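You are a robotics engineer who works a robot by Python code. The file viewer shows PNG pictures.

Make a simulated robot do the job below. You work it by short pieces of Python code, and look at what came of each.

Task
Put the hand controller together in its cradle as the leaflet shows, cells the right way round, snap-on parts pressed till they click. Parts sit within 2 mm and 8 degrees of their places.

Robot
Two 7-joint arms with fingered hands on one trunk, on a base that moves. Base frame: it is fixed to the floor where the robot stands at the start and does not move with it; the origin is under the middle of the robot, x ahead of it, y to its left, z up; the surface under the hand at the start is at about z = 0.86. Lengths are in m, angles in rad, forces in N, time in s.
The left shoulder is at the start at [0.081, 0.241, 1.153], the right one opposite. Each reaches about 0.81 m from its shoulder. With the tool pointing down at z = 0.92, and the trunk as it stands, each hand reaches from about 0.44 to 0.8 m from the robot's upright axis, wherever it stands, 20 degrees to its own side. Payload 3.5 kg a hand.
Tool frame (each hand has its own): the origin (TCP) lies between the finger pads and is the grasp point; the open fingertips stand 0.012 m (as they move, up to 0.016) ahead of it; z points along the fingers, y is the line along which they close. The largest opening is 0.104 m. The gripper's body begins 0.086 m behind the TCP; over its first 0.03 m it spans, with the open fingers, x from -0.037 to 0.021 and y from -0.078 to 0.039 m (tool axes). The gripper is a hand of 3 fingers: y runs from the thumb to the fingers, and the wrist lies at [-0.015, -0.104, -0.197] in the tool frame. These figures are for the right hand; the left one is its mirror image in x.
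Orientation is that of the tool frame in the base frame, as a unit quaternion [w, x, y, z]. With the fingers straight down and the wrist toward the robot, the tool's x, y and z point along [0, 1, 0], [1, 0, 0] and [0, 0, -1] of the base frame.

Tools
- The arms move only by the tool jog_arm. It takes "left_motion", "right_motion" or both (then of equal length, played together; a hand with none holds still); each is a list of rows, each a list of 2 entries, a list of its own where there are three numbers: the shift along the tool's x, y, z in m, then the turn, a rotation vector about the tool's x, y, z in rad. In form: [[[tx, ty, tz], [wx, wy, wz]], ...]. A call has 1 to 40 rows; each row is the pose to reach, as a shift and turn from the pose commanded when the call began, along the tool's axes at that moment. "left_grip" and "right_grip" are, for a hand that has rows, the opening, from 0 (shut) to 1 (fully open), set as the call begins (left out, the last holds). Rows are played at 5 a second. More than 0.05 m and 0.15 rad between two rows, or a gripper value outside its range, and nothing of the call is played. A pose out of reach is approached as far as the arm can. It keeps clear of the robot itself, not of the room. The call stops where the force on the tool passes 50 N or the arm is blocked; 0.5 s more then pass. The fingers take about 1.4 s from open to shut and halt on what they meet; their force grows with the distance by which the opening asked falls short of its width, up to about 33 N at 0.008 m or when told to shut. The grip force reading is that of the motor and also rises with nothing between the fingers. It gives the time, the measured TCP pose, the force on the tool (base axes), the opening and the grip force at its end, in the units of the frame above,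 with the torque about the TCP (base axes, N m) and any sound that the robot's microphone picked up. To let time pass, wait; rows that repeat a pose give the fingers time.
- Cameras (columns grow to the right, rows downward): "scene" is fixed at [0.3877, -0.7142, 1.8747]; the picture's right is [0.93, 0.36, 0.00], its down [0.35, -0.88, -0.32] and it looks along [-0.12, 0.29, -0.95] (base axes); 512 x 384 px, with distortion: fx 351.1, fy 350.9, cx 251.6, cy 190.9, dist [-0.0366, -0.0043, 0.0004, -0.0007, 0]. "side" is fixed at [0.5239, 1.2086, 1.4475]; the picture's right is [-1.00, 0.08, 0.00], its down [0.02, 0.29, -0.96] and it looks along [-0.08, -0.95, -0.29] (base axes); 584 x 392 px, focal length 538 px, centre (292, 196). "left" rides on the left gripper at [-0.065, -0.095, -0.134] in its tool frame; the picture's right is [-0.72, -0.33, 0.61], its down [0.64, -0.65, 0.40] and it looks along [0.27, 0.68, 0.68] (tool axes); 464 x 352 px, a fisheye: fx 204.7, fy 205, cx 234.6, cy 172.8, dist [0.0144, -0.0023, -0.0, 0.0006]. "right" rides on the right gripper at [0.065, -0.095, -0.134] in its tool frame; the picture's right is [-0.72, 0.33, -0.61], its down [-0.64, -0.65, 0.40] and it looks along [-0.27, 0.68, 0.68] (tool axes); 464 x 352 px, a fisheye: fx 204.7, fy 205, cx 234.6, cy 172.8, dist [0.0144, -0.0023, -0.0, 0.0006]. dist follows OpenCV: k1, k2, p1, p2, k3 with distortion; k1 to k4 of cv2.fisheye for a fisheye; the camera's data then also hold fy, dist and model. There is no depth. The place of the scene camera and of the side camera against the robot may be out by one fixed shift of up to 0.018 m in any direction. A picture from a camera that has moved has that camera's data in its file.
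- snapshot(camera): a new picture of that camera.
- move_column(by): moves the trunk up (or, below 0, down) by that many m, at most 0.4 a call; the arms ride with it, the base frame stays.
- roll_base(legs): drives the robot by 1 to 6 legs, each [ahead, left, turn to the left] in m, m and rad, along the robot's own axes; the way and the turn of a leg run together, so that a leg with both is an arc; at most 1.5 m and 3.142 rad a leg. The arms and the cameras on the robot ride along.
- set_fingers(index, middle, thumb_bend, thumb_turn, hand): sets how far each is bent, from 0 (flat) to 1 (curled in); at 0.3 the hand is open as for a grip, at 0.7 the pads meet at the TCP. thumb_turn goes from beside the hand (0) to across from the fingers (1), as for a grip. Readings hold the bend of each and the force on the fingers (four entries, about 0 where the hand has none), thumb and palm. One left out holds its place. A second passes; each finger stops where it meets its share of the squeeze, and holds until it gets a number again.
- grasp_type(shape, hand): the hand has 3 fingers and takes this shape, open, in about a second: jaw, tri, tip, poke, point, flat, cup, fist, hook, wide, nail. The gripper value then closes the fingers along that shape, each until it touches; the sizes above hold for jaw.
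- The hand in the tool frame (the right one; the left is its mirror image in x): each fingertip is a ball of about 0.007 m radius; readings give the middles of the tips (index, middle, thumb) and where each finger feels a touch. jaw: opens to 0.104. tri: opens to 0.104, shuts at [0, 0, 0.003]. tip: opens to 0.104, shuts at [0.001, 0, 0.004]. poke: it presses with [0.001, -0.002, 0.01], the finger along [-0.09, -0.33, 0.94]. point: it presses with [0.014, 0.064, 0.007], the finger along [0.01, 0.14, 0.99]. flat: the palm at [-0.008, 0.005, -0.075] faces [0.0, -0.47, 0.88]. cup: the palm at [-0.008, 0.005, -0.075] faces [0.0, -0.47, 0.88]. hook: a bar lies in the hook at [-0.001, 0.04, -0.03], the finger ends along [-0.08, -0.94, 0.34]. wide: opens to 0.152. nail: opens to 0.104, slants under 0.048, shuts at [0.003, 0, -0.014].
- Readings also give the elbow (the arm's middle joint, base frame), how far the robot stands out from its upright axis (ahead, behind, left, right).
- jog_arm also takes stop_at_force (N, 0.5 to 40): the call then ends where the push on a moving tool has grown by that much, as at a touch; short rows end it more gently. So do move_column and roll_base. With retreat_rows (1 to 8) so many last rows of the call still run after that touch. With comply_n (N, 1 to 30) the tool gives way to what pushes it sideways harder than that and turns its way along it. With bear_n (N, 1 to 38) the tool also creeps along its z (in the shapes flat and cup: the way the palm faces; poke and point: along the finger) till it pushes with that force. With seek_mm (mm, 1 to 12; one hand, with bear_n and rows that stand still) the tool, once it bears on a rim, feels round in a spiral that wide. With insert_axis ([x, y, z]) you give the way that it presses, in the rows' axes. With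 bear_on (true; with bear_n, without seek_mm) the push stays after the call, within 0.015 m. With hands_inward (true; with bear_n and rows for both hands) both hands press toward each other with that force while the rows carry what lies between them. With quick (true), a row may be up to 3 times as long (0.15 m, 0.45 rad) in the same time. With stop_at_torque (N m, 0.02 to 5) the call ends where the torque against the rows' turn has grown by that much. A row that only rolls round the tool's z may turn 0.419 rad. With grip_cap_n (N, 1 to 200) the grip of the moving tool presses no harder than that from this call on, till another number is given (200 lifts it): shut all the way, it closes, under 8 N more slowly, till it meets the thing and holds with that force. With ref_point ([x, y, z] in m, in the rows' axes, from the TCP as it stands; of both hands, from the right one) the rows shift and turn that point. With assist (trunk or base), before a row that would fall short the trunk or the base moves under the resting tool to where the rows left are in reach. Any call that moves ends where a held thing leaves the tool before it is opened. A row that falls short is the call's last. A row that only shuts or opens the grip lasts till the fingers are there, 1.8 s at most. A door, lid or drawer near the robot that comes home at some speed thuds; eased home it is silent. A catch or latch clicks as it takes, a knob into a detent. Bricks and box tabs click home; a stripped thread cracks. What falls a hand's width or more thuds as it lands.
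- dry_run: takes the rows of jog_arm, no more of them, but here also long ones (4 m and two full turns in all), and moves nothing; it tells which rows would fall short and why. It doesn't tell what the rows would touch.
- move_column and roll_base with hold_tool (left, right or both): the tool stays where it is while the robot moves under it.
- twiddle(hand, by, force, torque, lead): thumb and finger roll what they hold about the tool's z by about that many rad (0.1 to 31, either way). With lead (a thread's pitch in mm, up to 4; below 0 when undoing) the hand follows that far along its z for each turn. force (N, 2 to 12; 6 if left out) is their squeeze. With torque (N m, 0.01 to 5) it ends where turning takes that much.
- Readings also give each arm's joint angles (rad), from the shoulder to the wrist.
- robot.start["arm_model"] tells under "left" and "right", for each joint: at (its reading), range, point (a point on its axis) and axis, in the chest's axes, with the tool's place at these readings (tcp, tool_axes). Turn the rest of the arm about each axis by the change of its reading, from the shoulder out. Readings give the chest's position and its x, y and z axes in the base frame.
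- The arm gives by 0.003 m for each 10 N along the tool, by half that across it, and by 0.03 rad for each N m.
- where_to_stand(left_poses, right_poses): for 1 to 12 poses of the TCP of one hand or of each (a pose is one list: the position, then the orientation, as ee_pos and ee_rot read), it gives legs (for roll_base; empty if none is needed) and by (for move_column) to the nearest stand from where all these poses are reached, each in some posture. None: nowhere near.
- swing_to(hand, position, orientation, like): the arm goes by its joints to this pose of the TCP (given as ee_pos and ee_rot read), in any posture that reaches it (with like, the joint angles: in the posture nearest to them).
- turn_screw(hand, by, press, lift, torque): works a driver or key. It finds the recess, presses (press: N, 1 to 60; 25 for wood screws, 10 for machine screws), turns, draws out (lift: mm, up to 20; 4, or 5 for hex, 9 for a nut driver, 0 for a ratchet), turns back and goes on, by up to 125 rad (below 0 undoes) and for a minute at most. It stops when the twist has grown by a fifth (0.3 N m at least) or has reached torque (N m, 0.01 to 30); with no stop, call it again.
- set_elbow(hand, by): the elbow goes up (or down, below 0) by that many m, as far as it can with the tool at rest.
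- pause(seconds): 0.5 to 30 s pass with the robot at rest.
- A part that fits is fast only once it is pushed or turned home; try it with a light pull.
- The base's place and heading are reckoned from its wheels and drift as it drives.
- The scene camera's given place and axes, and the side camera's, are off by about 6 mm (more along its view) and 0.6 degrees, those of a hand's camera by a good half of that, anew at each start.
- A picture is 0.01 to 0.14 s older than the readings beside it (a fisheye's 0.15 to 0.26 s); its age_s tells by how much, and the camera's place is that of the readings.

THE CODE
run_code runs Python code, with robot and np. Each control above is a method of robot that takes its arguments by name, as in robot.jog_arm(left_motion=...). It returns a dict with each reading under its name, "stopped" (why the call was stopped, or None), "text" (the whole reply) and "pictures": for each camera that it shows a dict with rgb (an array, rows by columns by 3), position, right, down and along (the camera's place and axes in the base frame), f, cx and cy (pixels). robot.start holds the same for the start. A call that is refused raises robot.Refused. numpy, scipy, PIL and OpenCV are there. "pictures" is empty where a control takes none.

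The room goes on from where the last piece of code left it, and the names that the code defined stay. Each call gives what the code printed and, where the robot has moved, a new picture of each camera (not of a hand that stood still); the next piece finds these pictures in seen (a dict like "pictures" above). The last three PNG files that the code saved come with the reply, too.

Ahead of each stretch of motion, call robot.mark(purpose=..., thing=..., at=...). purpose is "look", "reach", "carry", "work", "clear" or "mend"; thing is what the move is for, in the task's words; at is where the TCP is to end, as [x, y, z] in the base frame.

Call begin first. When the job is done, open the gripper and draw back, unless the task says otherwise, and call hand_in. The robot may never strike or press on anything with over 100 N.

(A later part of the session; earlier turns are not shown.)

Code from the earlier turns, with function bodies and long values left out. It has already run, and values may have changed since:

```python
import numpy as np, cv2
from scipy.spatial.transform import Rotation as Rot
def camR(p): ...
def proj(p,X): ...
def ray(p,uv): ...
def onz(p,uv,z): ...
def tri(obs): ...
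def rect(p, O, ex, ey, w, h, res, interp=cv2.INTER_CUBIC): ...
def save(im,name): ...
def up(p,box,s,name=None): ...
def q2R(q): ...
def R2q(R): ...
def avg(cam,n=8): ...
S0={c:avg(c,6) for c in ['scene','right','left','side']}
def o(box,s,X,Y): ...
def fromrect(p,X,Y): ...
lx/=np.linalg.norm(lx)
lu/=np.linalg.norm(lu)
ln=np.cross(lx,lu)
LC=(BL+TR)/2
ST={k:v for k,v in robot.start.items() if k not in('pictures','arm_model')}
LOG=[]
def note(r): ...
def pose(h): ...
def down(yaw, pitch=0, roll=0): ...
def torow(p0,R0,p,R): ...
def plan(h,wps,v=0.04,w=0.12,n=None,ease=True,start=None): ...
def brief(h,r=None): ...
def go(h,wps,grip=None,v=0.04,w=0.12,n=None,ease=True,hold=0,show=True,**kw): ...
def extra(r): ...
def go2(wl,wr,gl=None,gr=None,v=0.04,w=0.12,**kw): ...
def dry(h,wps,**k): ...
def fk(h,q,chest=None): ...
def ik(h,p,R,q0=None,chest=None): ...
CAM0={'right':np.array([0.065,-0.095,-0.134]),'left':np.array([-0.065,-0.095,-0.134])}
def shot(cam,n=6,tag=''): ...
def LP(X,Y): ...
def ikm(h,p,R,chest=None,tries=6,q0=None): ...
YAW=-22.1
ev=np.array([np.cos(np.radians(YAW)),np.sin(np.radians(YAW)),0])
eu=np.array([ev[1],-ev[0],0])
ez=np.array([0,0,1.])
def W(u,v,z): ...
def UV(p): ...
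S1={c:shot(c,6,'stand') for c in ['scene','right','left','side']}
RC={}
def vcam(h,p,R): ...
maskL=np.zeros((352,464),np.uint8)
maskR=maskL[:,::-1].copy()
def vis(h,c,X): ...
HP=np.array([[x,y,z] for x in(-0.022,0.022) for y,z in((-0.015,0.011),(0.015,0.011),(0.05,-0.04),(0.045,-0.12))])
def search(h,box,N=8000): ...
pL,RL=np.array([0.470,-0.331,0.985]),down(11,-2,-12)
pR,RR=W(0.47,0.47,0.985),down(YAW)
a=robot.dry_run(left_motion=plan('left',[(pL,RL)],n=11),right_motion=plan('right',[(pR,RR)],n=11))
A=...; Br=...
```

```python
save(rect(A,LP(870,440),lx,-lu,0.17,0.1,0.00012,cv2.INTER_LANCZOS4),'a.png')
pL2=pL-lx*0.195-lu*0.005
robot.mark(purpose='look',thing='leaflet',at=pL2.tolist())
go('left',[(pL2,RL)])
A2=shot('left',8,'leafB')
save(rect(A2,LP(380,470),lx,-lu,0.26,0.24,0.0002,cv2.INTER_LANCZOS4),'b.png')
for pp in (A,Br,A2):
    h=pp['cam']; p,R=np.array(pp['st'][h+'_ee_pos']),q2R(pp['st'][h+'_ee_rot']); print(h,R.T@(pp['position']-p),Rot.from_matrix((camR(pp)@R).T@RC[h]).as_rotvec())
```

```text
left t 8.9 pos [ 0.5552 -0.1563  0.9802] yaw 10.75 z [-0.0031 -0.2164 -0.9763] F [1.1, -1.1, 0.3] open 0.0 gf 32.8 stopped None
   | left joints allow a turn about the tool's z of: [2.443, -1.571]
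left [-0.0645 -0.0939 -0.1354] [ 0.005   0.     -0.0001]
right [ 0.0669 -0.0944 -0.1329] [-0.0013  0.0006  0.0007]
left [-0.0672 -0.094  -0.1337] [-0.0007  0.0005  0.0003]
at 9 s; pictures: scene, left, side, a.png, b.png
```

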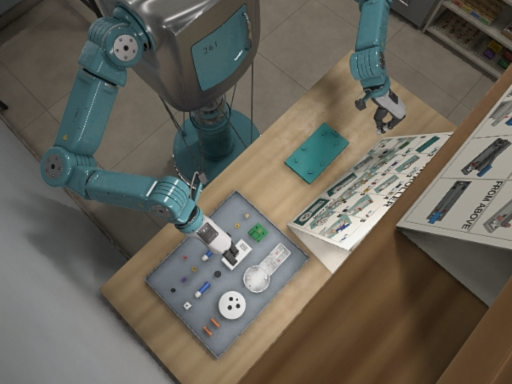

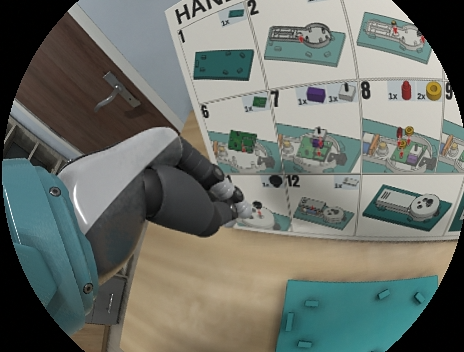

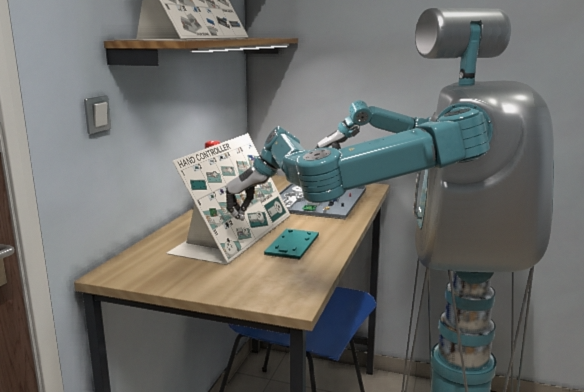

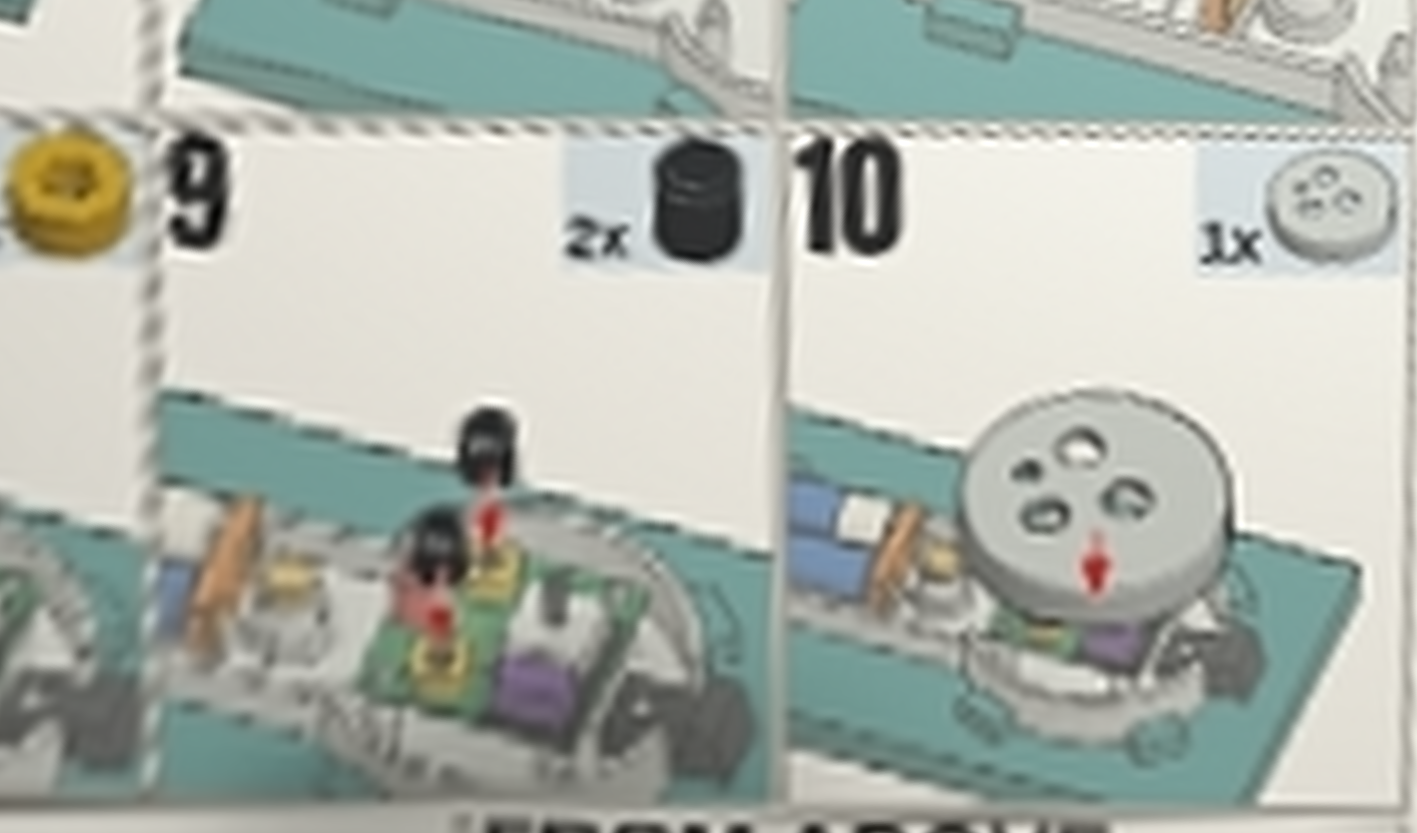

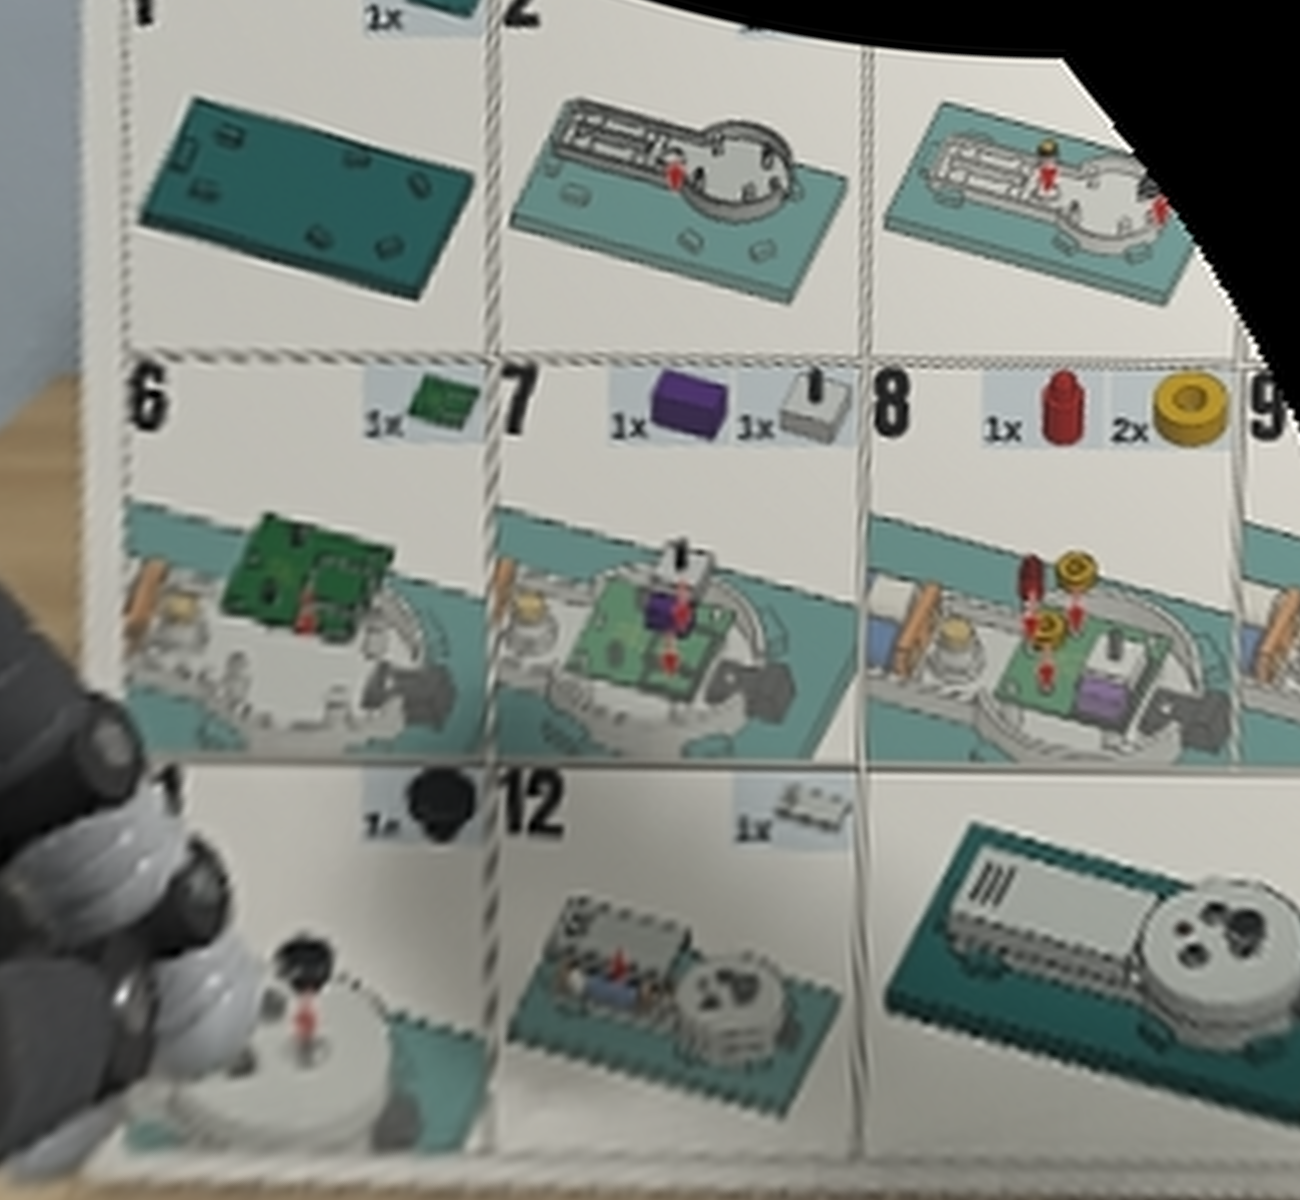

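```python
Br2=shot('right',8,'tray1b')
print(Br['position'],Br2['position'],Rot.from_matrix(camR(Br)@camR(Br2).T).as_rotvec())
print(Br['st']['right_ee_pos'],Br2['st']['right_ee_pos'],Br['st']['right_ee_rot'],Br2['st']['right_ee_rot'])
print(Br['st']['right_joint angles'],Br2['st']['right_joint angles'])
for l in LOG: print(l['robot x, y, heading'],l['chest position'],l['right_ee_pos'],l['left_ee_pos'])
g=lambda p: cv2.cvtColor(p['rgb'].astype(np.float32),cv2.COLOR_RGB2GRAY)
print(cv2.phaseCorrelate(g(Br)[130:290,60:220].copy(),g(Br2)[130:290,60:220].copy()))
for i in range(3):
    s=robot.snapshot(camera='right'); print({k:v for k,v in s.items() if k!='pictures'},s['pictures']['right']['position'].tolist(),s['pictures']['right']['along'].tolist())
save(rect(Br2,W(0.39,0.575,0.878),eu,-ev,0.2,0.11,0.00015,cv2.INTER_LANCZOS4),'a.png')
save(rect(Br2,W(0.39,0.46,0.878),eu,-ev,0.2,0.14,0.00015,cv2.INTER_LANCZOS4),'b.png')
save(rect(A,W(0.05,0.465,0.878),eu,-ev,0.24,0.14,0.00018,cv2.INTER_LANCZOS4),'c.png')
```

```text
[ 0.1952 -0.5128  1.1181] [ 0.1952 -0.5129  1.118 ] [-0.0001 -0.0001  0.0001]
[0.2572, -0.6105, 0.9852] [0.2571, -0.6104, 0.9854] [0.0, 0.83, 0.557, 0.0] [0.0, 0.83, 0.557, 0.0]
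[0.518, 1.101, -0.309, 1.962, 0.913, -1.285, 0.496] [0.517, 1.101, -0.309, 1.962, 0.911, -1.283, 0.497]
[-0.0505, -0.069, -0.401] [0.0076, -0.09, 1.1557] [0.0945, -0.5622, 1.078] [0.4234, -0.3044, 1.1881]
[-0.0506, -0.0692, -0.401] [-0.0145, -0.0809, 1.2348] [0.0952, -0.5629, 1.1584] [0.4242, -0.3036, 1.2675]
[-0.0507, -0.0692, -0.401] [-0.0132, -0.08, 1.2362] [0.2572, -0.6105, 0.9852] [0.4683, -0.3316, 0.9853]
[-0.0507, -0.0692, -0.401] [-0.0142, -0.0811, 1.2364] [0.2571, -0.6104, 0.9854] [0.5552, -0.1563, 0.9802]
((-0.024404824574261852, -0.02624130835826577), 0.9909319122135639)
{'stopped': None, 'text': 'taken', 'taken': ''} [0.1952, -0.5129, 1.118] [0.5307, -0.5099, -0.6771]
{'stopped': None, 'text': 'taken', 'taken': ''} [0.1952, -0.5129, 1.118] [0.5307, -0.5099, -0.6771]
{'stopped': None, 'text': 'taken', 'taken': ''} [0.1952, -0.5129, 1.118] [0.5307, -0.5099, -0.6771]
at 9 s; pictures: a.png, b.png, c.png
```

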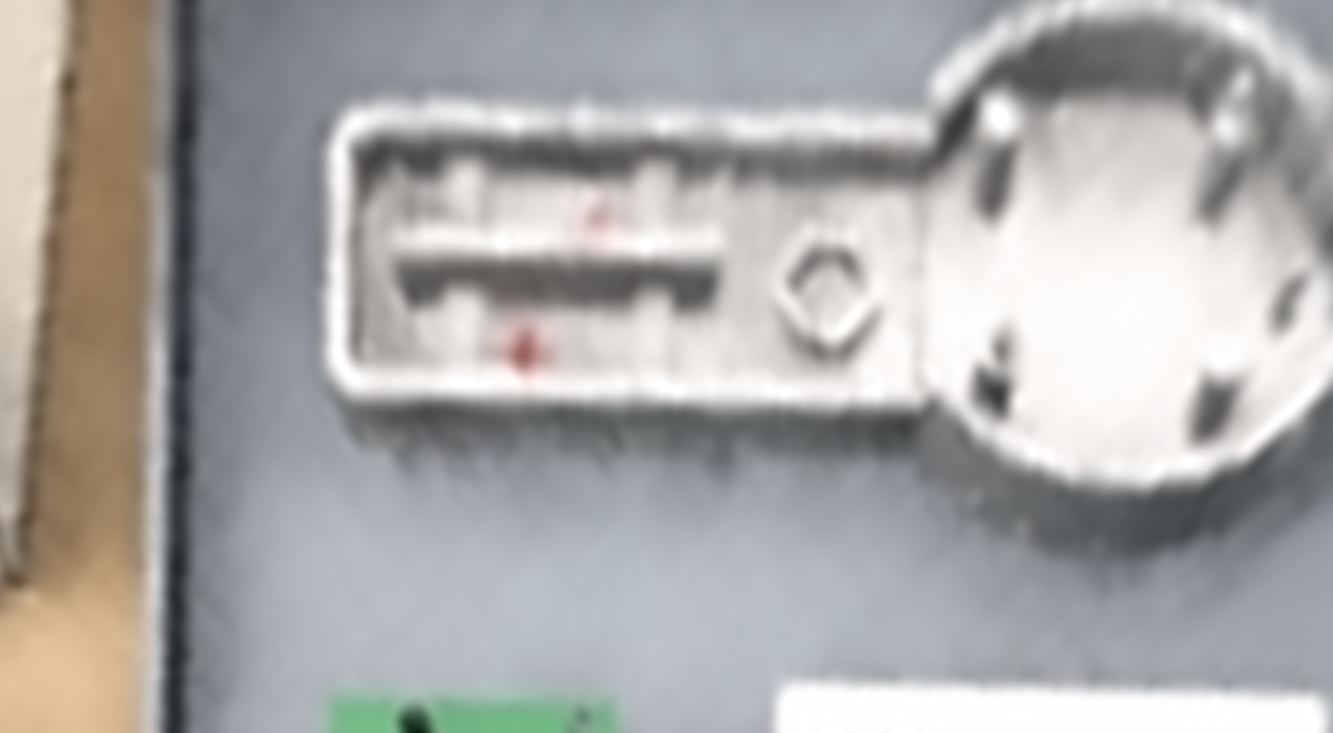

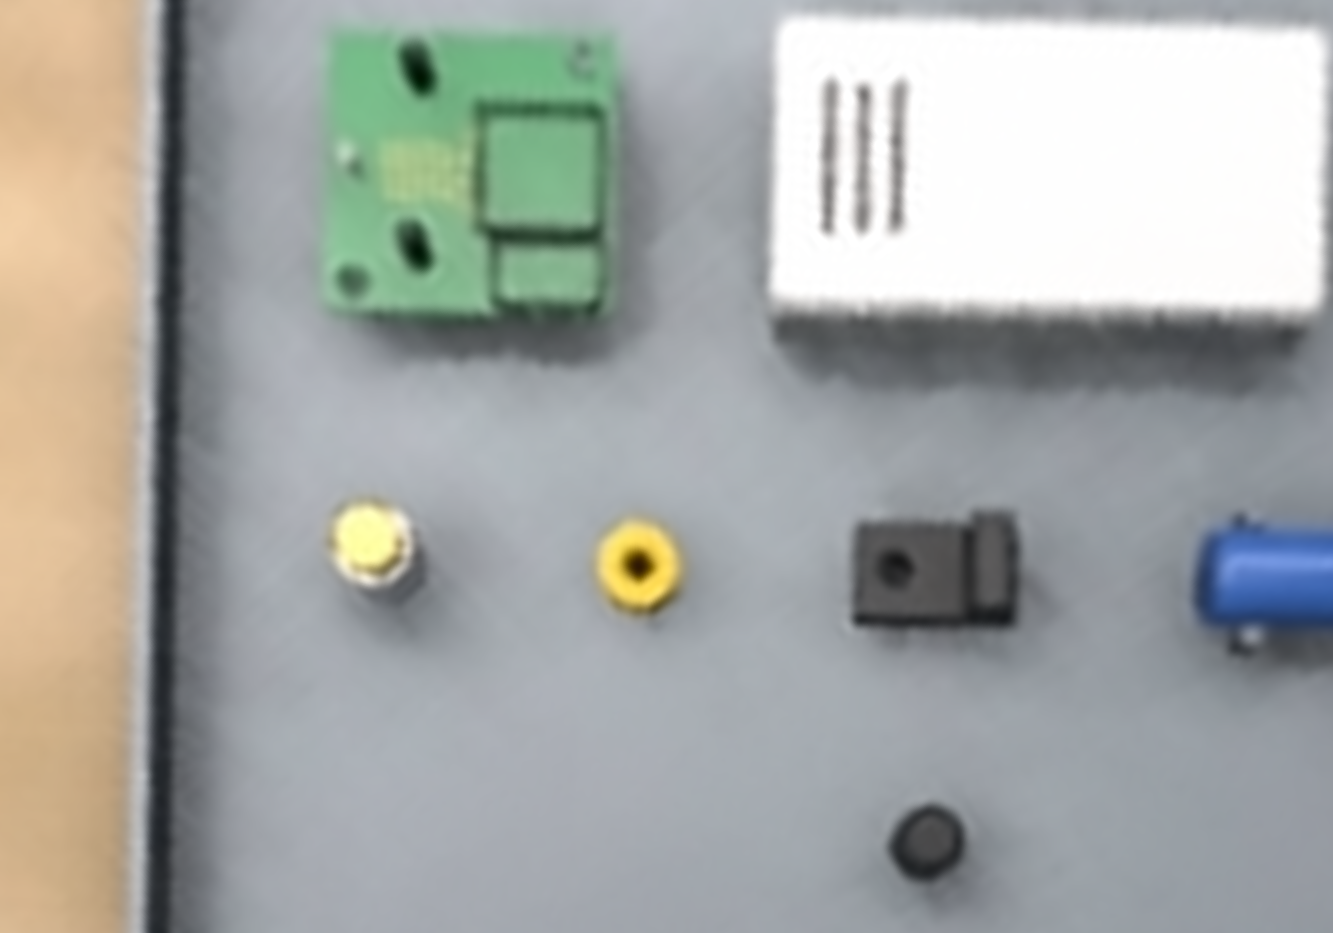

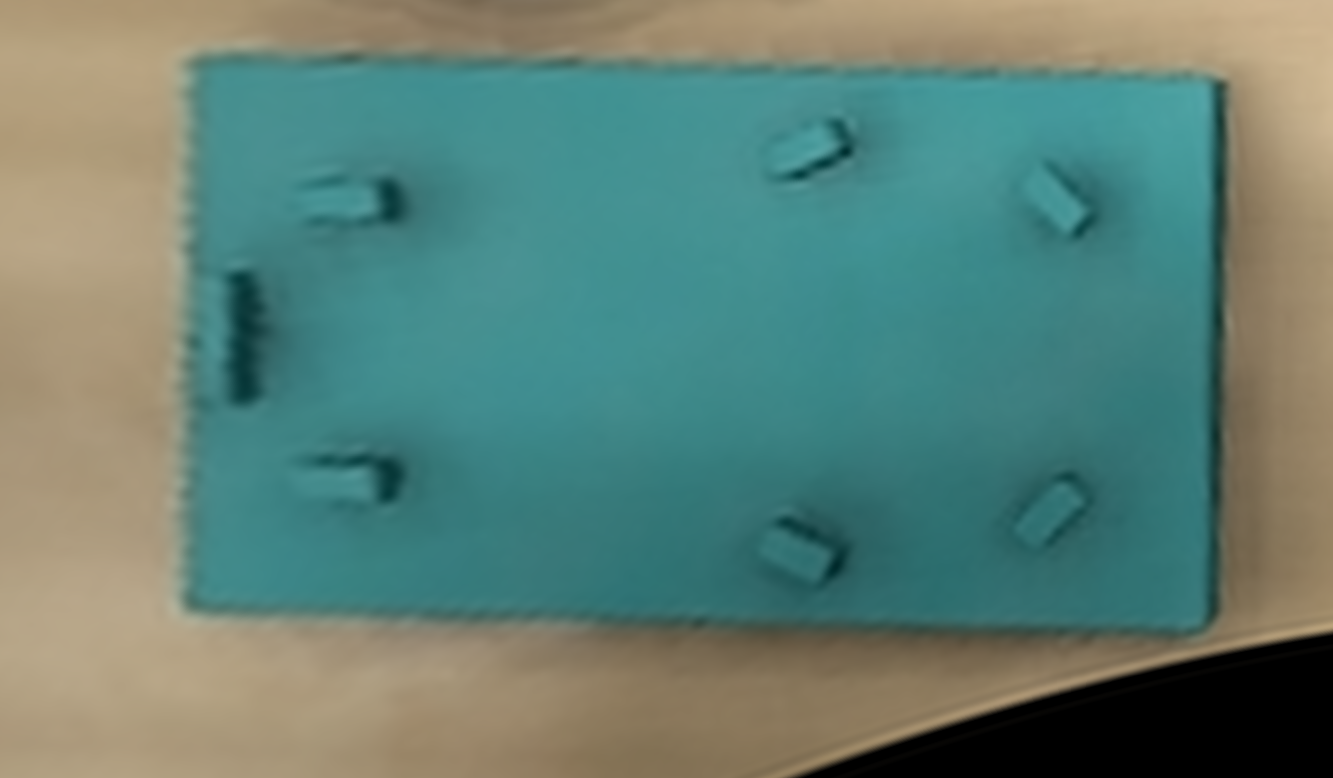

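```python
SPH=np.array([[0,0,0.003,0.013],[0,0.025,-0.025,0.02],[0,0.03,-0.06,0.027],[0,-0.03,-0.035,0.018],[0,-0.01,-0.09,0.04],[-0.008,-0.05,-0.13,0.04],[-0.012,-0.08,-0.165,0.045],[-0.015,-0.104,-0.197,0.055],[0.068,-0.103,-0.142,0.028],[0.04,-0.1,-0.165,0.02]])
def sph(h,p,R,op=0):
    S=SPH.copy()
    if op>0: S=np.vstack([S,[[0,op/2+.007,0,.015],[0,-op/2-.007,0,.012],[0,op/2+.012,-.04,.02]]])
    if h=='left': S[:,0]*=-1
    return np.c_[p+S[:,:3]@R.T,S[:,3]]
def leafdist(X):
    d=X-LC; a=np.maximum(abs(d@lx)-0.21,0); b=np.maximum(abs(d@lu)-0.15,0); return np.sqrt(a*a+b*b+(d@ln)**2)
def sdist(a,b): return (np.linalg.norm(a[:,None,:3]-b[None,:,:3],axis=2)-a[:,None,3]-b[None,:,3]).min()
def env(us,yaws,op): return np.vstack([sph('right',W(u,0.463,z),down(y),op) for u in us for y in yaws for z in(0.89,0.94)])
maskL=np.zeros((352,464),np.uint8); cv2.circle(maskL,(234,173),215,1,-1); maskL[:12]=0; maskL[-12:]=0
cv2.fillPoly(maskL,[np.array([(0,150),(60,155),(170,115),(235,170),(265,215),(225,248),(150,240),(90,330),(0,340)])],0)
def obs_search(E,X,Xc,N=40000,seed=0):
    rs=np.random.RandomState(seed); out=[]; dr=eu*.368+ev*.538-ez*.758
    for i in range(N):
        D=rs.uniform(0.11,0.28); el=np.radians(rs.uniform(18,42)); az=np.radians(rs.uniform(-20,15))
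        d=np.cos(el)*(eu*np.cos(az)+ev*np.sin(az))-ez*np.sin(el); cam=Xc-d*D
        uv=np.array([rs.uniform(230,440),rs.uniform(20,335)])
        if not maskL[int(uv[1]),int(uv[0])]: continue
        c=dict(S1['left'],right=RC['left'][0],down=RC['left'][1],along=RC['left'][2]); dt=ray(c,uv)
        ax=np.cross(dt,d); R=(Rot.from_rotvec(d*rs.uniform(-np.pi,np.pi))*Rot.from_rotvec(ax/np.linalg.norm(ax)*np.arccos(dt@d))).as_matrix()
        p=cam-R@CAM0['left']; S=sph('left',p,R)
        if (S[:,2]-S[:,3]).min()<0.885 or (leafdist(S[:,:3])-S[:,3]).min()<0.012: continue
        sd_=sdist(S,E)
        if sd_<0.015: continue
        if not vis('left',vcam('left',p,R),X).all(): continue
        ang=np.arccos(d@dr); out.append((D/np.sin(ang)**0.7,D,np.degrees(el),np.degrees(az),np.degrees(ang),sd_,p,R))
    out.sort(key=lambda a:a[0]); return out
Xh=np.array([W(u,v,z) for u in(0.06,0.125) for v in(0.43,0.495) for z in(0.885,0.925)])
Xt=np.array([W(u,v,z) for u in(-0.028,0.125) for v in(0.44,0.485) for z in(0.88,0.91)])
OH=obs_search(env([0.075,0.11],[-55,-22,20,68],0.04),Xh,W(0.09,0.463,0.9))
OT=obs_search(env([-0.022,0.0,0.04],[-22,68],0.05),Xt,W(0.03,0.463,0.89))
for O in(OH,OT):
    print(len(O))
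    for i,a in enumerate(O[:14]):
        q,e,m=ikm('left',a[6],a[7],None,2); print(i,np.round(a[:6],3),'tcp',UV(a[6]),'z',UV(a[7][:,2]).round(2),'y',UV(a[7][:,1]).round(2),round(e,3),round(m,2))
```

```text
1075
0 [  0.163   0.153  19.905 -19.462  65.432   0.015] tcp [0.0432 0.3581 0.9516] z [ 0.89 -0.36  0.27] y [-0.02 -0.63 -0.78] 0.001 0.51
1 [ 0.181  0.154 24.577 -4.814 52.578  0.019] tcp [0.1004 0.5607 0.9286] z [ 0.78 -0.06 -0.62] y [0.6  0.35 0.72] 0.003 0.5
2 [  0.199   0.168  37.874 -16.407  51.387   0.016] tcp [0.1175 0.5606 0.9423] z [ 0.63 -0.16 -0.76] y [0.77 0.2  0.6 ] 0.12 0.2
3 [ 0.214  0.185 19.088 -1.743 54.548  0.029] tcp [0.0644 0.5625 0.9549] z [ 0.91 -0.05 -0.41] y [0.38 0.45 0.81] 0.004 0.47
4 [ 0.214  0.182 19.93   0.973 52.202  0.025] tcp [0.0605 0.5646 0.9431] z [ 0.74  0.16 -0.65] y [0.62 0.21 0.76] 0.0 0.82
5 [ 0.218  0.182 27.173 -4.471 50.562  0.015] tcp [0.0827 0.5481 0.9373] z [ 0.79 -0.2  -0.59] y [0.6  0.44 0.66] 0.003 0.46
6 [ 0.219  0.191 19.058 -2.545 55.081  0.029] tcp [0.062  0.5611 0.9601] z [ 0.93 -0.08 -0.36] y [0.36 0.47 0.81] 0.015 0.33
7 [  0.221   0.187  35.566 -15.199  52.046   0.023] tcp [0.0964 0.5825 0.9729] z [ 0.58  0.21 -0.79] y [ 0.82 -0.12  0.57] 0.0 0.68
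8 [ 0.223  0.181 32.145 -5.668 48.058  0.019] tcp [0.0812 0.573  0.9581] z [ 0.64  0.13 -0.75] y [0.74 0.14 0.66] 0.0 0.77
9 [  0.226   0.205  20.008 -11.327  60.059   0.026] tcp [0.006  0.3605 0.9446] z [ 0.97 -0.25  0.07] y [-0.1  -0.61 -0.79] 0.002 0.63
10 [ 0.226  0.179 26.22   3.857 45.833  0.018] tcp [0.0587 0.5618 0.9295] z [ 0.65  0.11 -0.75] y [0.67 0.36 0.64] 0.0 0.89
11 [ 0.227  0.18  28.37   1.224 46.051  0.017] tcp [0.0718 0.5587 0.9435] z [ 0.85 -0.07 -0.52] y [0.45 0.6  0.66] 0.0 0.79
12 [ 0.227  0.179 23.273  7.87  45.409  0.021] tcp [0.0446 0.5679 0.9376] z [ 0.81  0.15 -0.56] y [0.39 0.57 0.72] 0.0 0.92
13 [  0.228   0.207  25.37  -18.073  60.655   0.02 ] tcp [0.0806 0.5686 0.9676] z [ 0.69  0.05 -0.72] y [ 0.71 -0.24  0.66] 0.137 0.19
650
0 [  0.214   0.198  21.56  -18.34   63.514   0.028] tcp [-0.0669  0.3631  0.9481] z [ 0.92 -0.4   0.02] y [-0.27 -0.67 -0.69] 0.002 0.32
1 [ 0.227  0.179 23.273  7.87  45.409  0.018] tcp [-0.0154  0.5679  0.9276] z [ 0.81  0.15 -0.56] y [0.39 0.57 0.72] 0.0 1.0
2 [  0.231   0.207  22.582 -12.385  58.908   0.02 ] tcp [-0.041   0.371   0.9618] z [ 0.94 -0.2   0.27] y [ 0.11 -0.57 -0.82] 0.002 0.56
3 [  0.234   0.204  28.861 -13.913  55.568   0.019] tcp [0.0127 0.5849 0.9654] z [ 0.65  0.19 -0.73] y [ 0.76 -0.11  0.64] 0.001 0.65
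4 [ 0.235  0.201 19.467  0.125 53.081  0.029] tcp [-0.0233  0.5751  0.9469] z [ 0.77  0.21 -0.61] y [0.56 0.24 0.79] 0.0 0.84
5 [  0.235   0.211  25.408 -15.694  59.083   0.026] tcp [0.0132 0.5657 0.9538] z [ 0.74 -0.14 -0.66] y [0.67 0.06 0.74] 0.508 0.17
6 [ 0.24   0.207 18.307  0.111 53.952  0.026] tcp [-0.0271  0.5697  0.9743] z [ 0.82  0.27 -0.5 ] y [0.5  0.09 0.86] 0.0 0.85
7 [  0.243   0.224  22.998 -18.904  62.859   0.034] tcp [-0.0842  0.3775  0.9405] z [ 0.93 -0.36 -0.11] y [-0.33 -0.62 -0.71] 0.001 0.38
8 [ 0.245  0.203 20.854  3.537 49.902  0.025] tcp [-0.0263  0.5565  0.9131] z [ 0.82 -0.03 -0.57] y [0.46 0.62 0.64] 0.002 0.67
9 [  0.246   0.225  22.989 -17.131  61.712   0.017] tcp [-0.064   0.3889  0.9328] z [ 0.97 -0.19 -0.18] y [-0.26 -0.67 -0.7 ] 0.001 0.53
10 [  0.247   0.225  24.216 -17.139  60.854   0.03 ] tcp [-0.0676  0.3802  0.9507] z [ 0.95 -0.3   0.08] y [-0.11 -0.55 -0.83] 0.001 0.47
11 [  0.248   0.218  24.666 -11.125  56.623   0.021] tcp [-0.044   0.3746  0.9575] z [ 0.96 -0.18  0.2 ] y [ 0.08 -0.51 -0.86] 0.001 0.62
12 [ 0.249  0.206 22.49   1.824 49.788  0.038] tcp [-0.0334  0.5735  0.9314] z [ 0.72  0.14 -0.68] y [0.58 0.41 0.7 ] 0.0 0.92
13 [  0.251   0.221  26.953 -13.064  56.309   0.015] tcp [-0.089   0.3481  0.9689] z [ 0.73 -0.56  0.39] y [ 0.18 -0.39 -0.9 ] 0.002 0.26
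at 9 s; pictures: none, as the robot has not moved
```

```python
def Rzy(z,y):
    z=W(*z); z/=np.linalg.norm(z); y=W(*y); y-=z*(y@z); y/=np.linalg.norm(y); return np.array([np.cross(y,z),y,z]).T
RO=Rzy((0.78,0.14,-0.60),(0.52,0.36,0.77)); pO=W(-0.035,0.566,0.938)
c=vcam('left',pO,RO); print('cam',UV(c['position'])); print(proj(c,Xt).round(0),vis('left',c,Xt))
p0,R0=pose('left'); rows=plan('left',[(pO,RO)],w=0.13)
for t,w in rows:
    S=sph('left',p0+R0@np.array(t),R0@Rot.from_rotvec(w).as_matrix()); print(round((S[:,2]-S[:,3]).min(),3),round((leafdist(S[:,:3])-S[:,3]).min(),3),end=' | ')
print(sdist(sph('left',pO,RO),env([-0.022,0.0,0.04],[-22,68],0.05)))
pR=W(0.404,0.588,0.925)
print(robot.dry_run(left_motion=rows,right_motion=plan('right',[(pR,down(YAW))],n=len(rows)))['text'])
q,e,m=ikm('left',pO,RO,None,1); print(q,UV(fk('left',q)[2]))
```

```text
cam [-0.1689  0.4528  0.9595]
[[415. 219.]
 [403. 181.]
 [359. 241.]
 [345. 207.]
 [388. 170.]
 [379. 150.]
 [360. 183.]
 [351. 164.]] [ True  True  True  True  True  True  True  True]
0.964 0.03 | 0.961 0.03 | 0.958 0.029 | 0.955 0.028 | 0.952 0.028 | 0.949 0.027 | 0.947 0.027 | 0.944 0.027 | 0.941 0.027 | 0.938 0.028 | 0.935 0.027 | 0.932 0.025 | 0.929 0.024 | 0.923 0.023 | 0.919 0.022 | 0.918 0.022 | 0.03347025109875866
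every row is in reach
left fingertips at the last pose, as now bent (base frame): [[0.534, -0.181, 0.936], [0.553, -0.183, 0.934], [0.544, -0.183, 0.941]]
right fingertips at the last pose, as now bent (base frame): [[0.436, -0.607, 0.921], [0.43, -0.623, 0.921], [0.353, -0.58, 0.922]]
[ 0.9787  0.5658 -1.1008  0.891  -0.2958  0.9829  1.4165] [[-0.0927  0.0397  1.2343]
 [-0.1597  0.0406  1.2343]
 [-0.2074  0.0999  1.1854]
 [-0.2968  0.2568  1.0723]
 [-0.2991  0.3412  1.0319]
 [-0.2496  0.5143  0.9736]
 [-0.1978  0.5324  0.9725]]
at 9 s; pictures: scene, side
```

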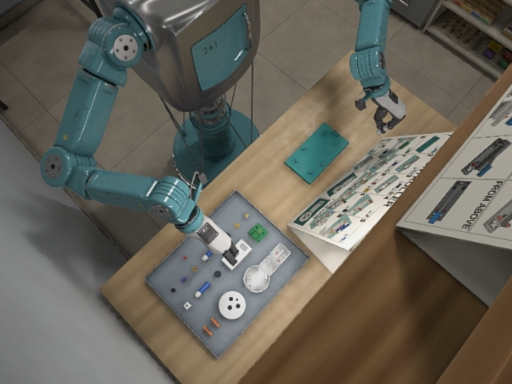

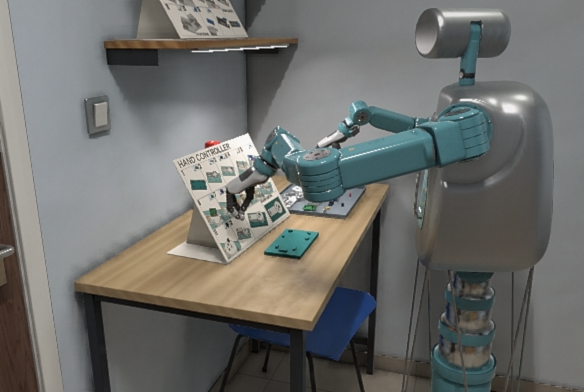

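```python
robot.mark(purpose='reach',thing='lower shell',at=pR.tolist())
go2([(pO,RO)],[(pR,down(YAW))],gl=0.05,gr=0.64,w=0.14)
R2=shot('right',8,'overshell'); L2=shot('left',8,'obs1')
save(rect(R2,W(0.41,0.55,0.878),eu,-ev,0.22,0.2,0.00017,cv2.INTER_LANCZOS4),'a.png')
up(L2,(290,110,464,290),6,'b.png');
print(ST['right_fingertips'])
```

```text
left t 12.5 pos [ 0.5403 -0.1807  0.9371] yaw -77.09 z [-0.1584 -0.7812 -0.6038] F [0.4, -0.4, -0.5] open 0.0034 gf 0.1 stopped None
right t 12.5 pos [ 0.3938 -0.5972  0.9245] yaw -21.76 z [ 0.0028 -0.0005 -1.    ] F [0.7, -0.3, -0.3] open 0.0666 gf 0.0 stopped None
   | left joints allow a turn about the tool's z of: [0.349, -3.665]
   | right joints allow a turn about the tool's z of: [1.745, -1.222]
[[0.0051, 0.0397, 0.004], [-0.0114, 0.0396, 0.0042], [0.0003, -0.0411, 0.0035]]
at 12 s; pictures: scene, right, left, side, a.png, b.png
```

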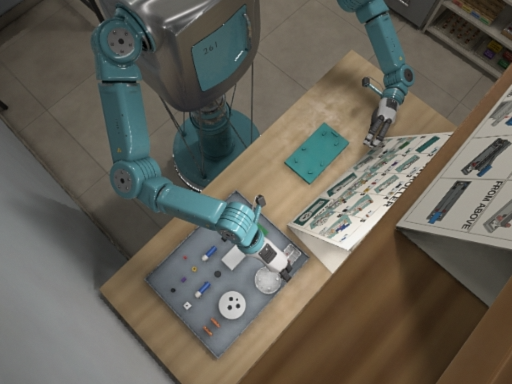

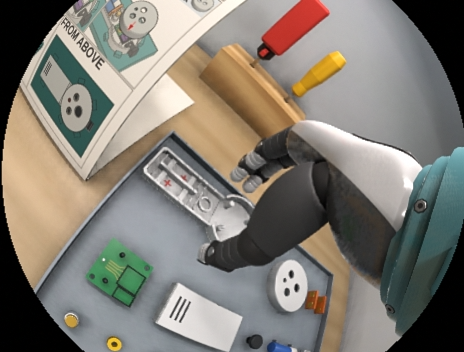

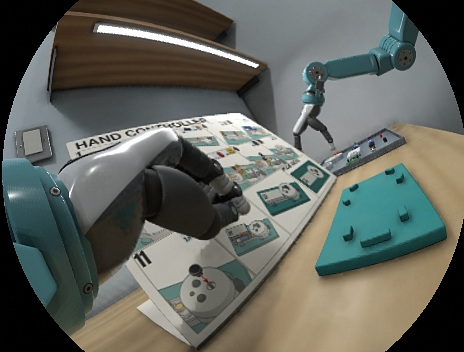

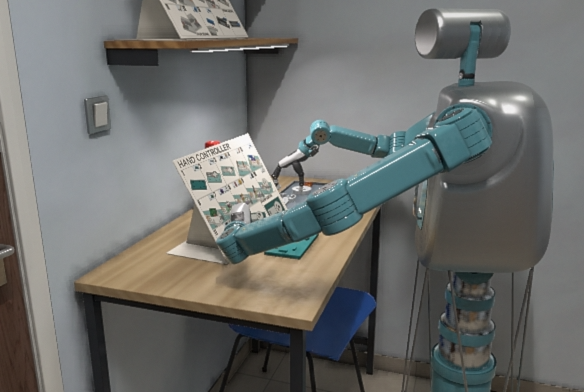

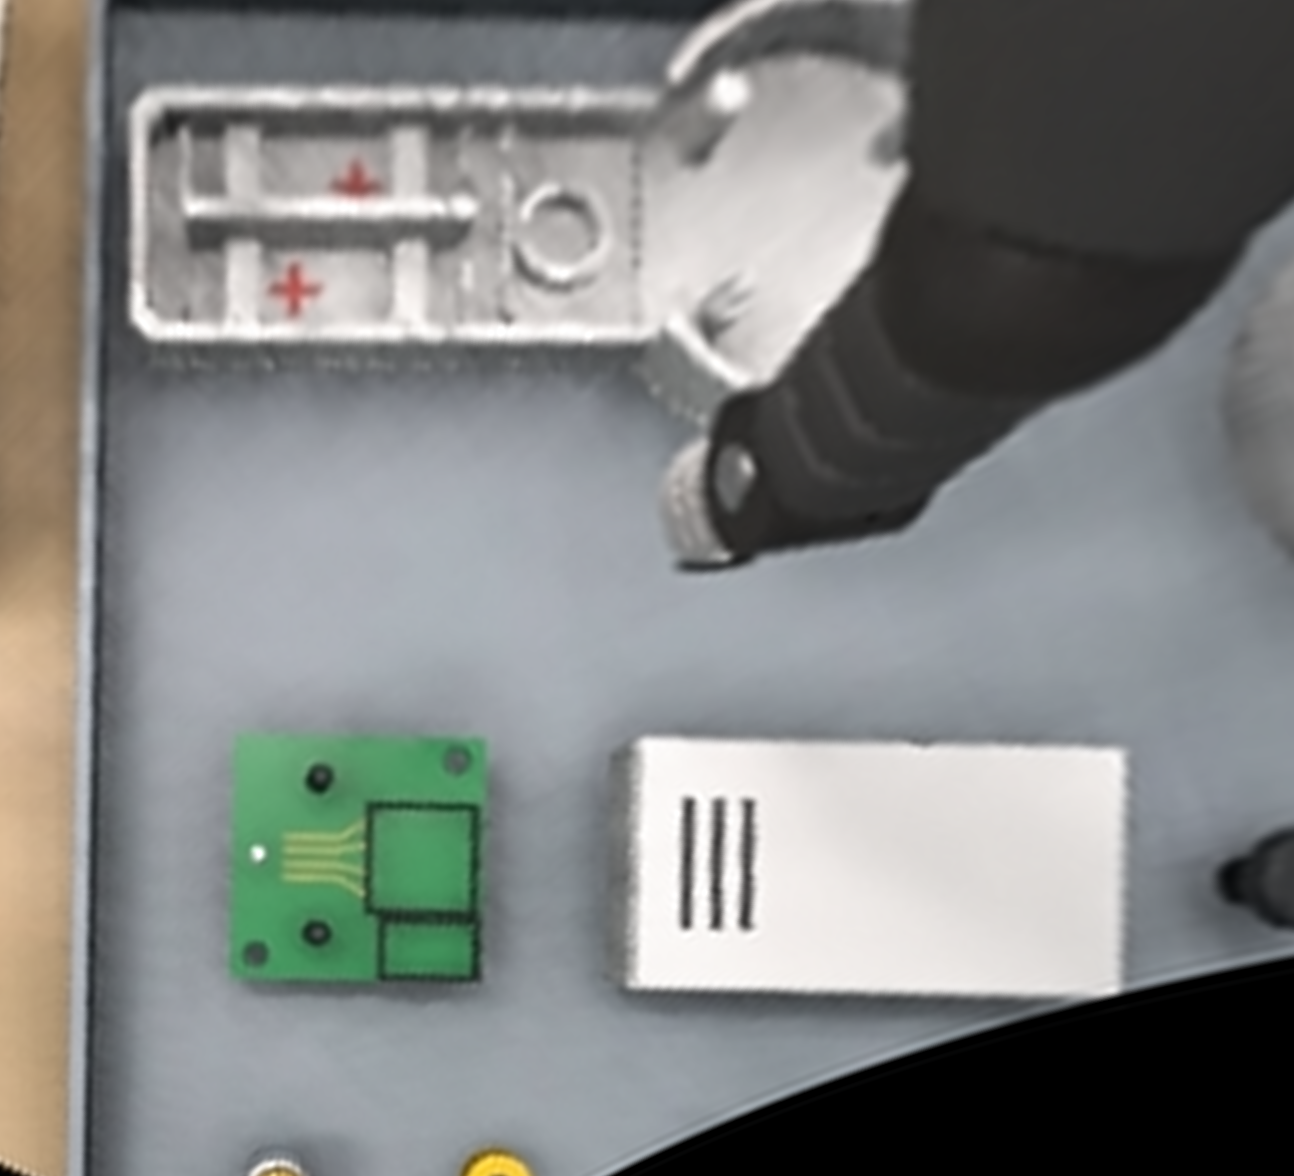

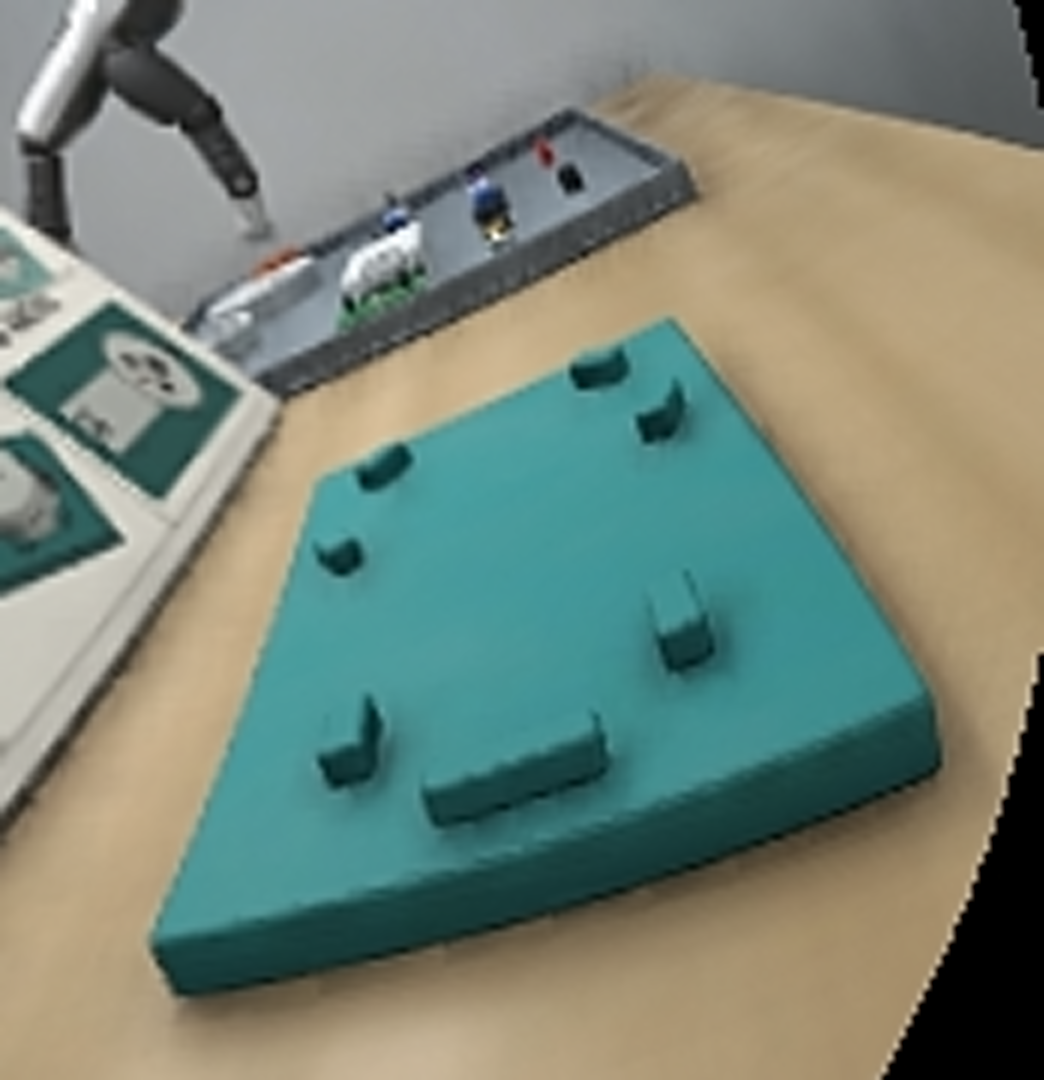

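```python
lib3=r'''
from scipy.sparse import lil_matrix
def mkmask(h,shut):
    m=np.zeros((352,464),np.uint8); cv2.circle(m,(234,173),226,1,-1)
    poly=[(0,150),(60,155),(170,115),(235,170),(265,215),(225,248),(150,240),(90,330),(0,340)] if shut else [(0,140),(60,150),(170,112),(240,155),(240,200),(285,250),(280,292),(150,245),(90,330),(0,340)]
    cv2.fillPoly(m,[np.array(poly)],0)
    return m if h=='left' else m[:,::-1].copy()
def apply(p,d):
    # d: shift (camera axes, m) and turn (camera axes)
    M=camR(p); c=dict(p); c['position']=p['position']+M.T@d[:3]; M2=Rot.from_rotvec(d[3:6]).as_matrix().T@M
    c.update(right=M2[0],down=M2[1],along=M2[2]); return c
def gray(im): return cv2.cvtColor(np.asarray(im,np.float32),cv2.COLOR_RGB2GRAY)
def inview(c,X):
    uv=np.round(proj(c,X)).astype(int); H,Wd=c['rgb'].shape[:2]
    ok=(uv[:,0]>=1)&(uv[:,0]<Wd-1)&(uv[:,1]>=1)&(uv[:,1]<H-1)
    if not ok.all(): return False
    return True if 'mask' not in c else bool(c['mask'][uv[:,1],uv[:,0]].all())
def match(ref,c,X,ex,ey,size,srch,res=0.0004,col=False):
    a=rect(ref,X,ex,ey,size,size,res); k=int(round(srch/res)); s2=size+2*k*res; b=rect(c,X,ex,ey,s2,s2,res)
    if not col: a=gray(a); b=gray(b)
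    def hp(i): return cv2.GaussianBlur(i,(0,0),0.0006/res)
    m=cv2.matchTemplate(hp(b),hp(a),cv2.TM_CCOEFF_NORMED); j,i=np.unravel_index(m.argmax(),m.shape)
    if not(0<i<m.shape[1]-1 and 0<j<m.shape[0]-1): return None,0
    gx=(m[j,i+1]-m[j,i-1])/2; gy=(m[j+1,i]-m[j-1,i])/2
    Hs=np.array([[m[j,i+1]+m[j,i-1]-2*m[j,i],(m[j+1,i+1]+m[j-1,i-1]-m[j+1,i-1]-m[j-1,i+1])/4],[0,m[j+1,i]+m[j-1,i]-2*m[j,i]]]); Hs[1,0]=Hs[0,1]
    ev_=np.linalg.eigvalsh(-Hs)
    if ev_[0]<=0 or ev_[1]/ev_[0]>12: return None,0
    d=-np.linalg.solve(Hs,[gx,gy]); Y=X+ex*(i+d[0]-k)*res+ey*(j+d[1]-k)*res
    return proj(c,Y),float(m[j,i])
'''
open('lib3.py','w').write(lib3); exec(lib3)
V={'l0':S0['left'],'r0':S0['right'],'l1':S1['left'],'r1':S1['right'],'A':A,'A2':A2,'Br':Br2,'R2':R2,'L2':L2}
for k,p in V.items(): p['mask']=mkmask(p['cam'],k in('A','A2','L2'))
C={k:dict(p) for k,p in V.items()}
LM={}
def leafmarks(srch,thr=0.8):
    for k in [k for k in LM if k.startswith('lf')]: del LM[k]
    for a in np.arange(-0.185,0.19,0.0265):
        for b in np.arange(-0.125,0.135,0.0255):
            X=LC+lx*a+lu*b; cs=np.array([X+lx*i*.016+lu*j*.016 for i in(-1,0,1) for j in(-1,0,1)])
            ok=[k for k in C if inview(C[k],cs)]
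            if len(ok)<2: continue
            def rs(k): d=X-C[k]['position']; D=np.linalg.norm(d); return D/abs(d@ln/D)
            ref=min(ok,key=rs)
            if gray(rect(C[ref],X,lx,-lu,.028,.028,.0005)).std()<14: continue
            obs={ref:proj(C[ref],X)}
            for k in ok:
                if k==ref or rs(k)>0.62: continue
                uv,s=match(C[ref],C[k],X,lx,-lu,0.03,srch,0.0005)
                if s>thr: obs[k]=uv
            if len(obs)>1: LM['lf%d'%len(LM)]=dict(X=X,obs=obs,ab=(a,b))
leafmarks(0.016)
from collections import Counter
print(len(LM),Counter(k for l in LM.values() for k in l['obs']))
def r2w(p,O,res,shape,XY):
    return proj(p,O+eu*(XY[0]-(shape[0]-1)/2)*res-ev*(XY[1]-(shape[1]-1)/2)*res)
a_=lambda XY:r2w(R2,W(0.41,0.55,0.878),0.00017,(1294,1176),XY)
b1=lambda XY:r2w(Br2,W(0.39,0.575,0.878),0.00015,(1333,733),XY)
b2=lambda XY:r2w(Br2,W(0.39,0.46,0.878),0.00015,(1333,933),XY)
b0=lambda XY:r2w(Br,W(0.47,0.5,0.875),0.00033,(1273,1030),XY)
man={'plus1':(a_((295,289)),b1((524,350))),'hole_nl':(a_((255,953)),b2((350,279))),'hole_fr':(a_((456,760)),b2((583,62))),'groove':(a_((717,864)),b2((862,160))),
 'post':(a_((730,92)),b1((997,115))),'ring':(a_((560,230)),b1((830,285))),'rim_nl':(a_((143,327)),b1((343,385))),'rim_fl':(a_((145,103)),b1((348,125))),'bdfl':(a_((235,735)),b2((330,30))),'ledpin':(a_((258,853)),b2((345,155)))}
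for k,(x,y) in man.items():
    X,e=tri([(R2,x),(Br2,y)]); print(k,UV(X),e)
```

```text
132 Counter({'r0': 84, 'A': 67, 'l0': 60, 'l1': 56, 'A2': 55, 'r1': 22, 'Br': 20, 'R2': 13, 'L2': 8})
plus1 [0.3557 0.6568 0.7843] [array([ 0.06, -0.  ]), array([-0.04,  0.  ])]
hole_nl [0.3431 0.4877 0.879 ] [array([-0.41, -0.07]), array([0.24, 0.07])]
hole_fr [0.3776 0.5207 0.878 ] [array([-0.05,  0.  ]), array([0.03, 0.  ])]
groove [0.419  0.5026 0.8842] [array([-0.15,  0.02]), array([ 0.1 , -0.01])]
post [0.4514 0.6797 0.8151] [array([-1.99,  0.89]), array([ 1.49, -0.67])]
ring [0.4202 0.6643 0.7935] [array([-1.09,  0.31]), array([ 0.82, -0.22])]
rim_nl [0.3177 0.6461 0.7873] [array([0.94, 0.11]), array([-0.67, -0.1 ])]
rim_fl [0.3163 0.7128 0.7747] [array([ 0.31, -0.01]), array([-0.23,  0.  ])]
bdfl [0.34   0.5247 0.8792] [array([-0.09, -0.01]), array([0.05, 0.01])]
ledpin [0.3434 0.5043 0.8826] [array([-0.6 , -0.09]), array([0.36, 0.09])]
at 12 s; pictures: none, as the robot has not moved
```

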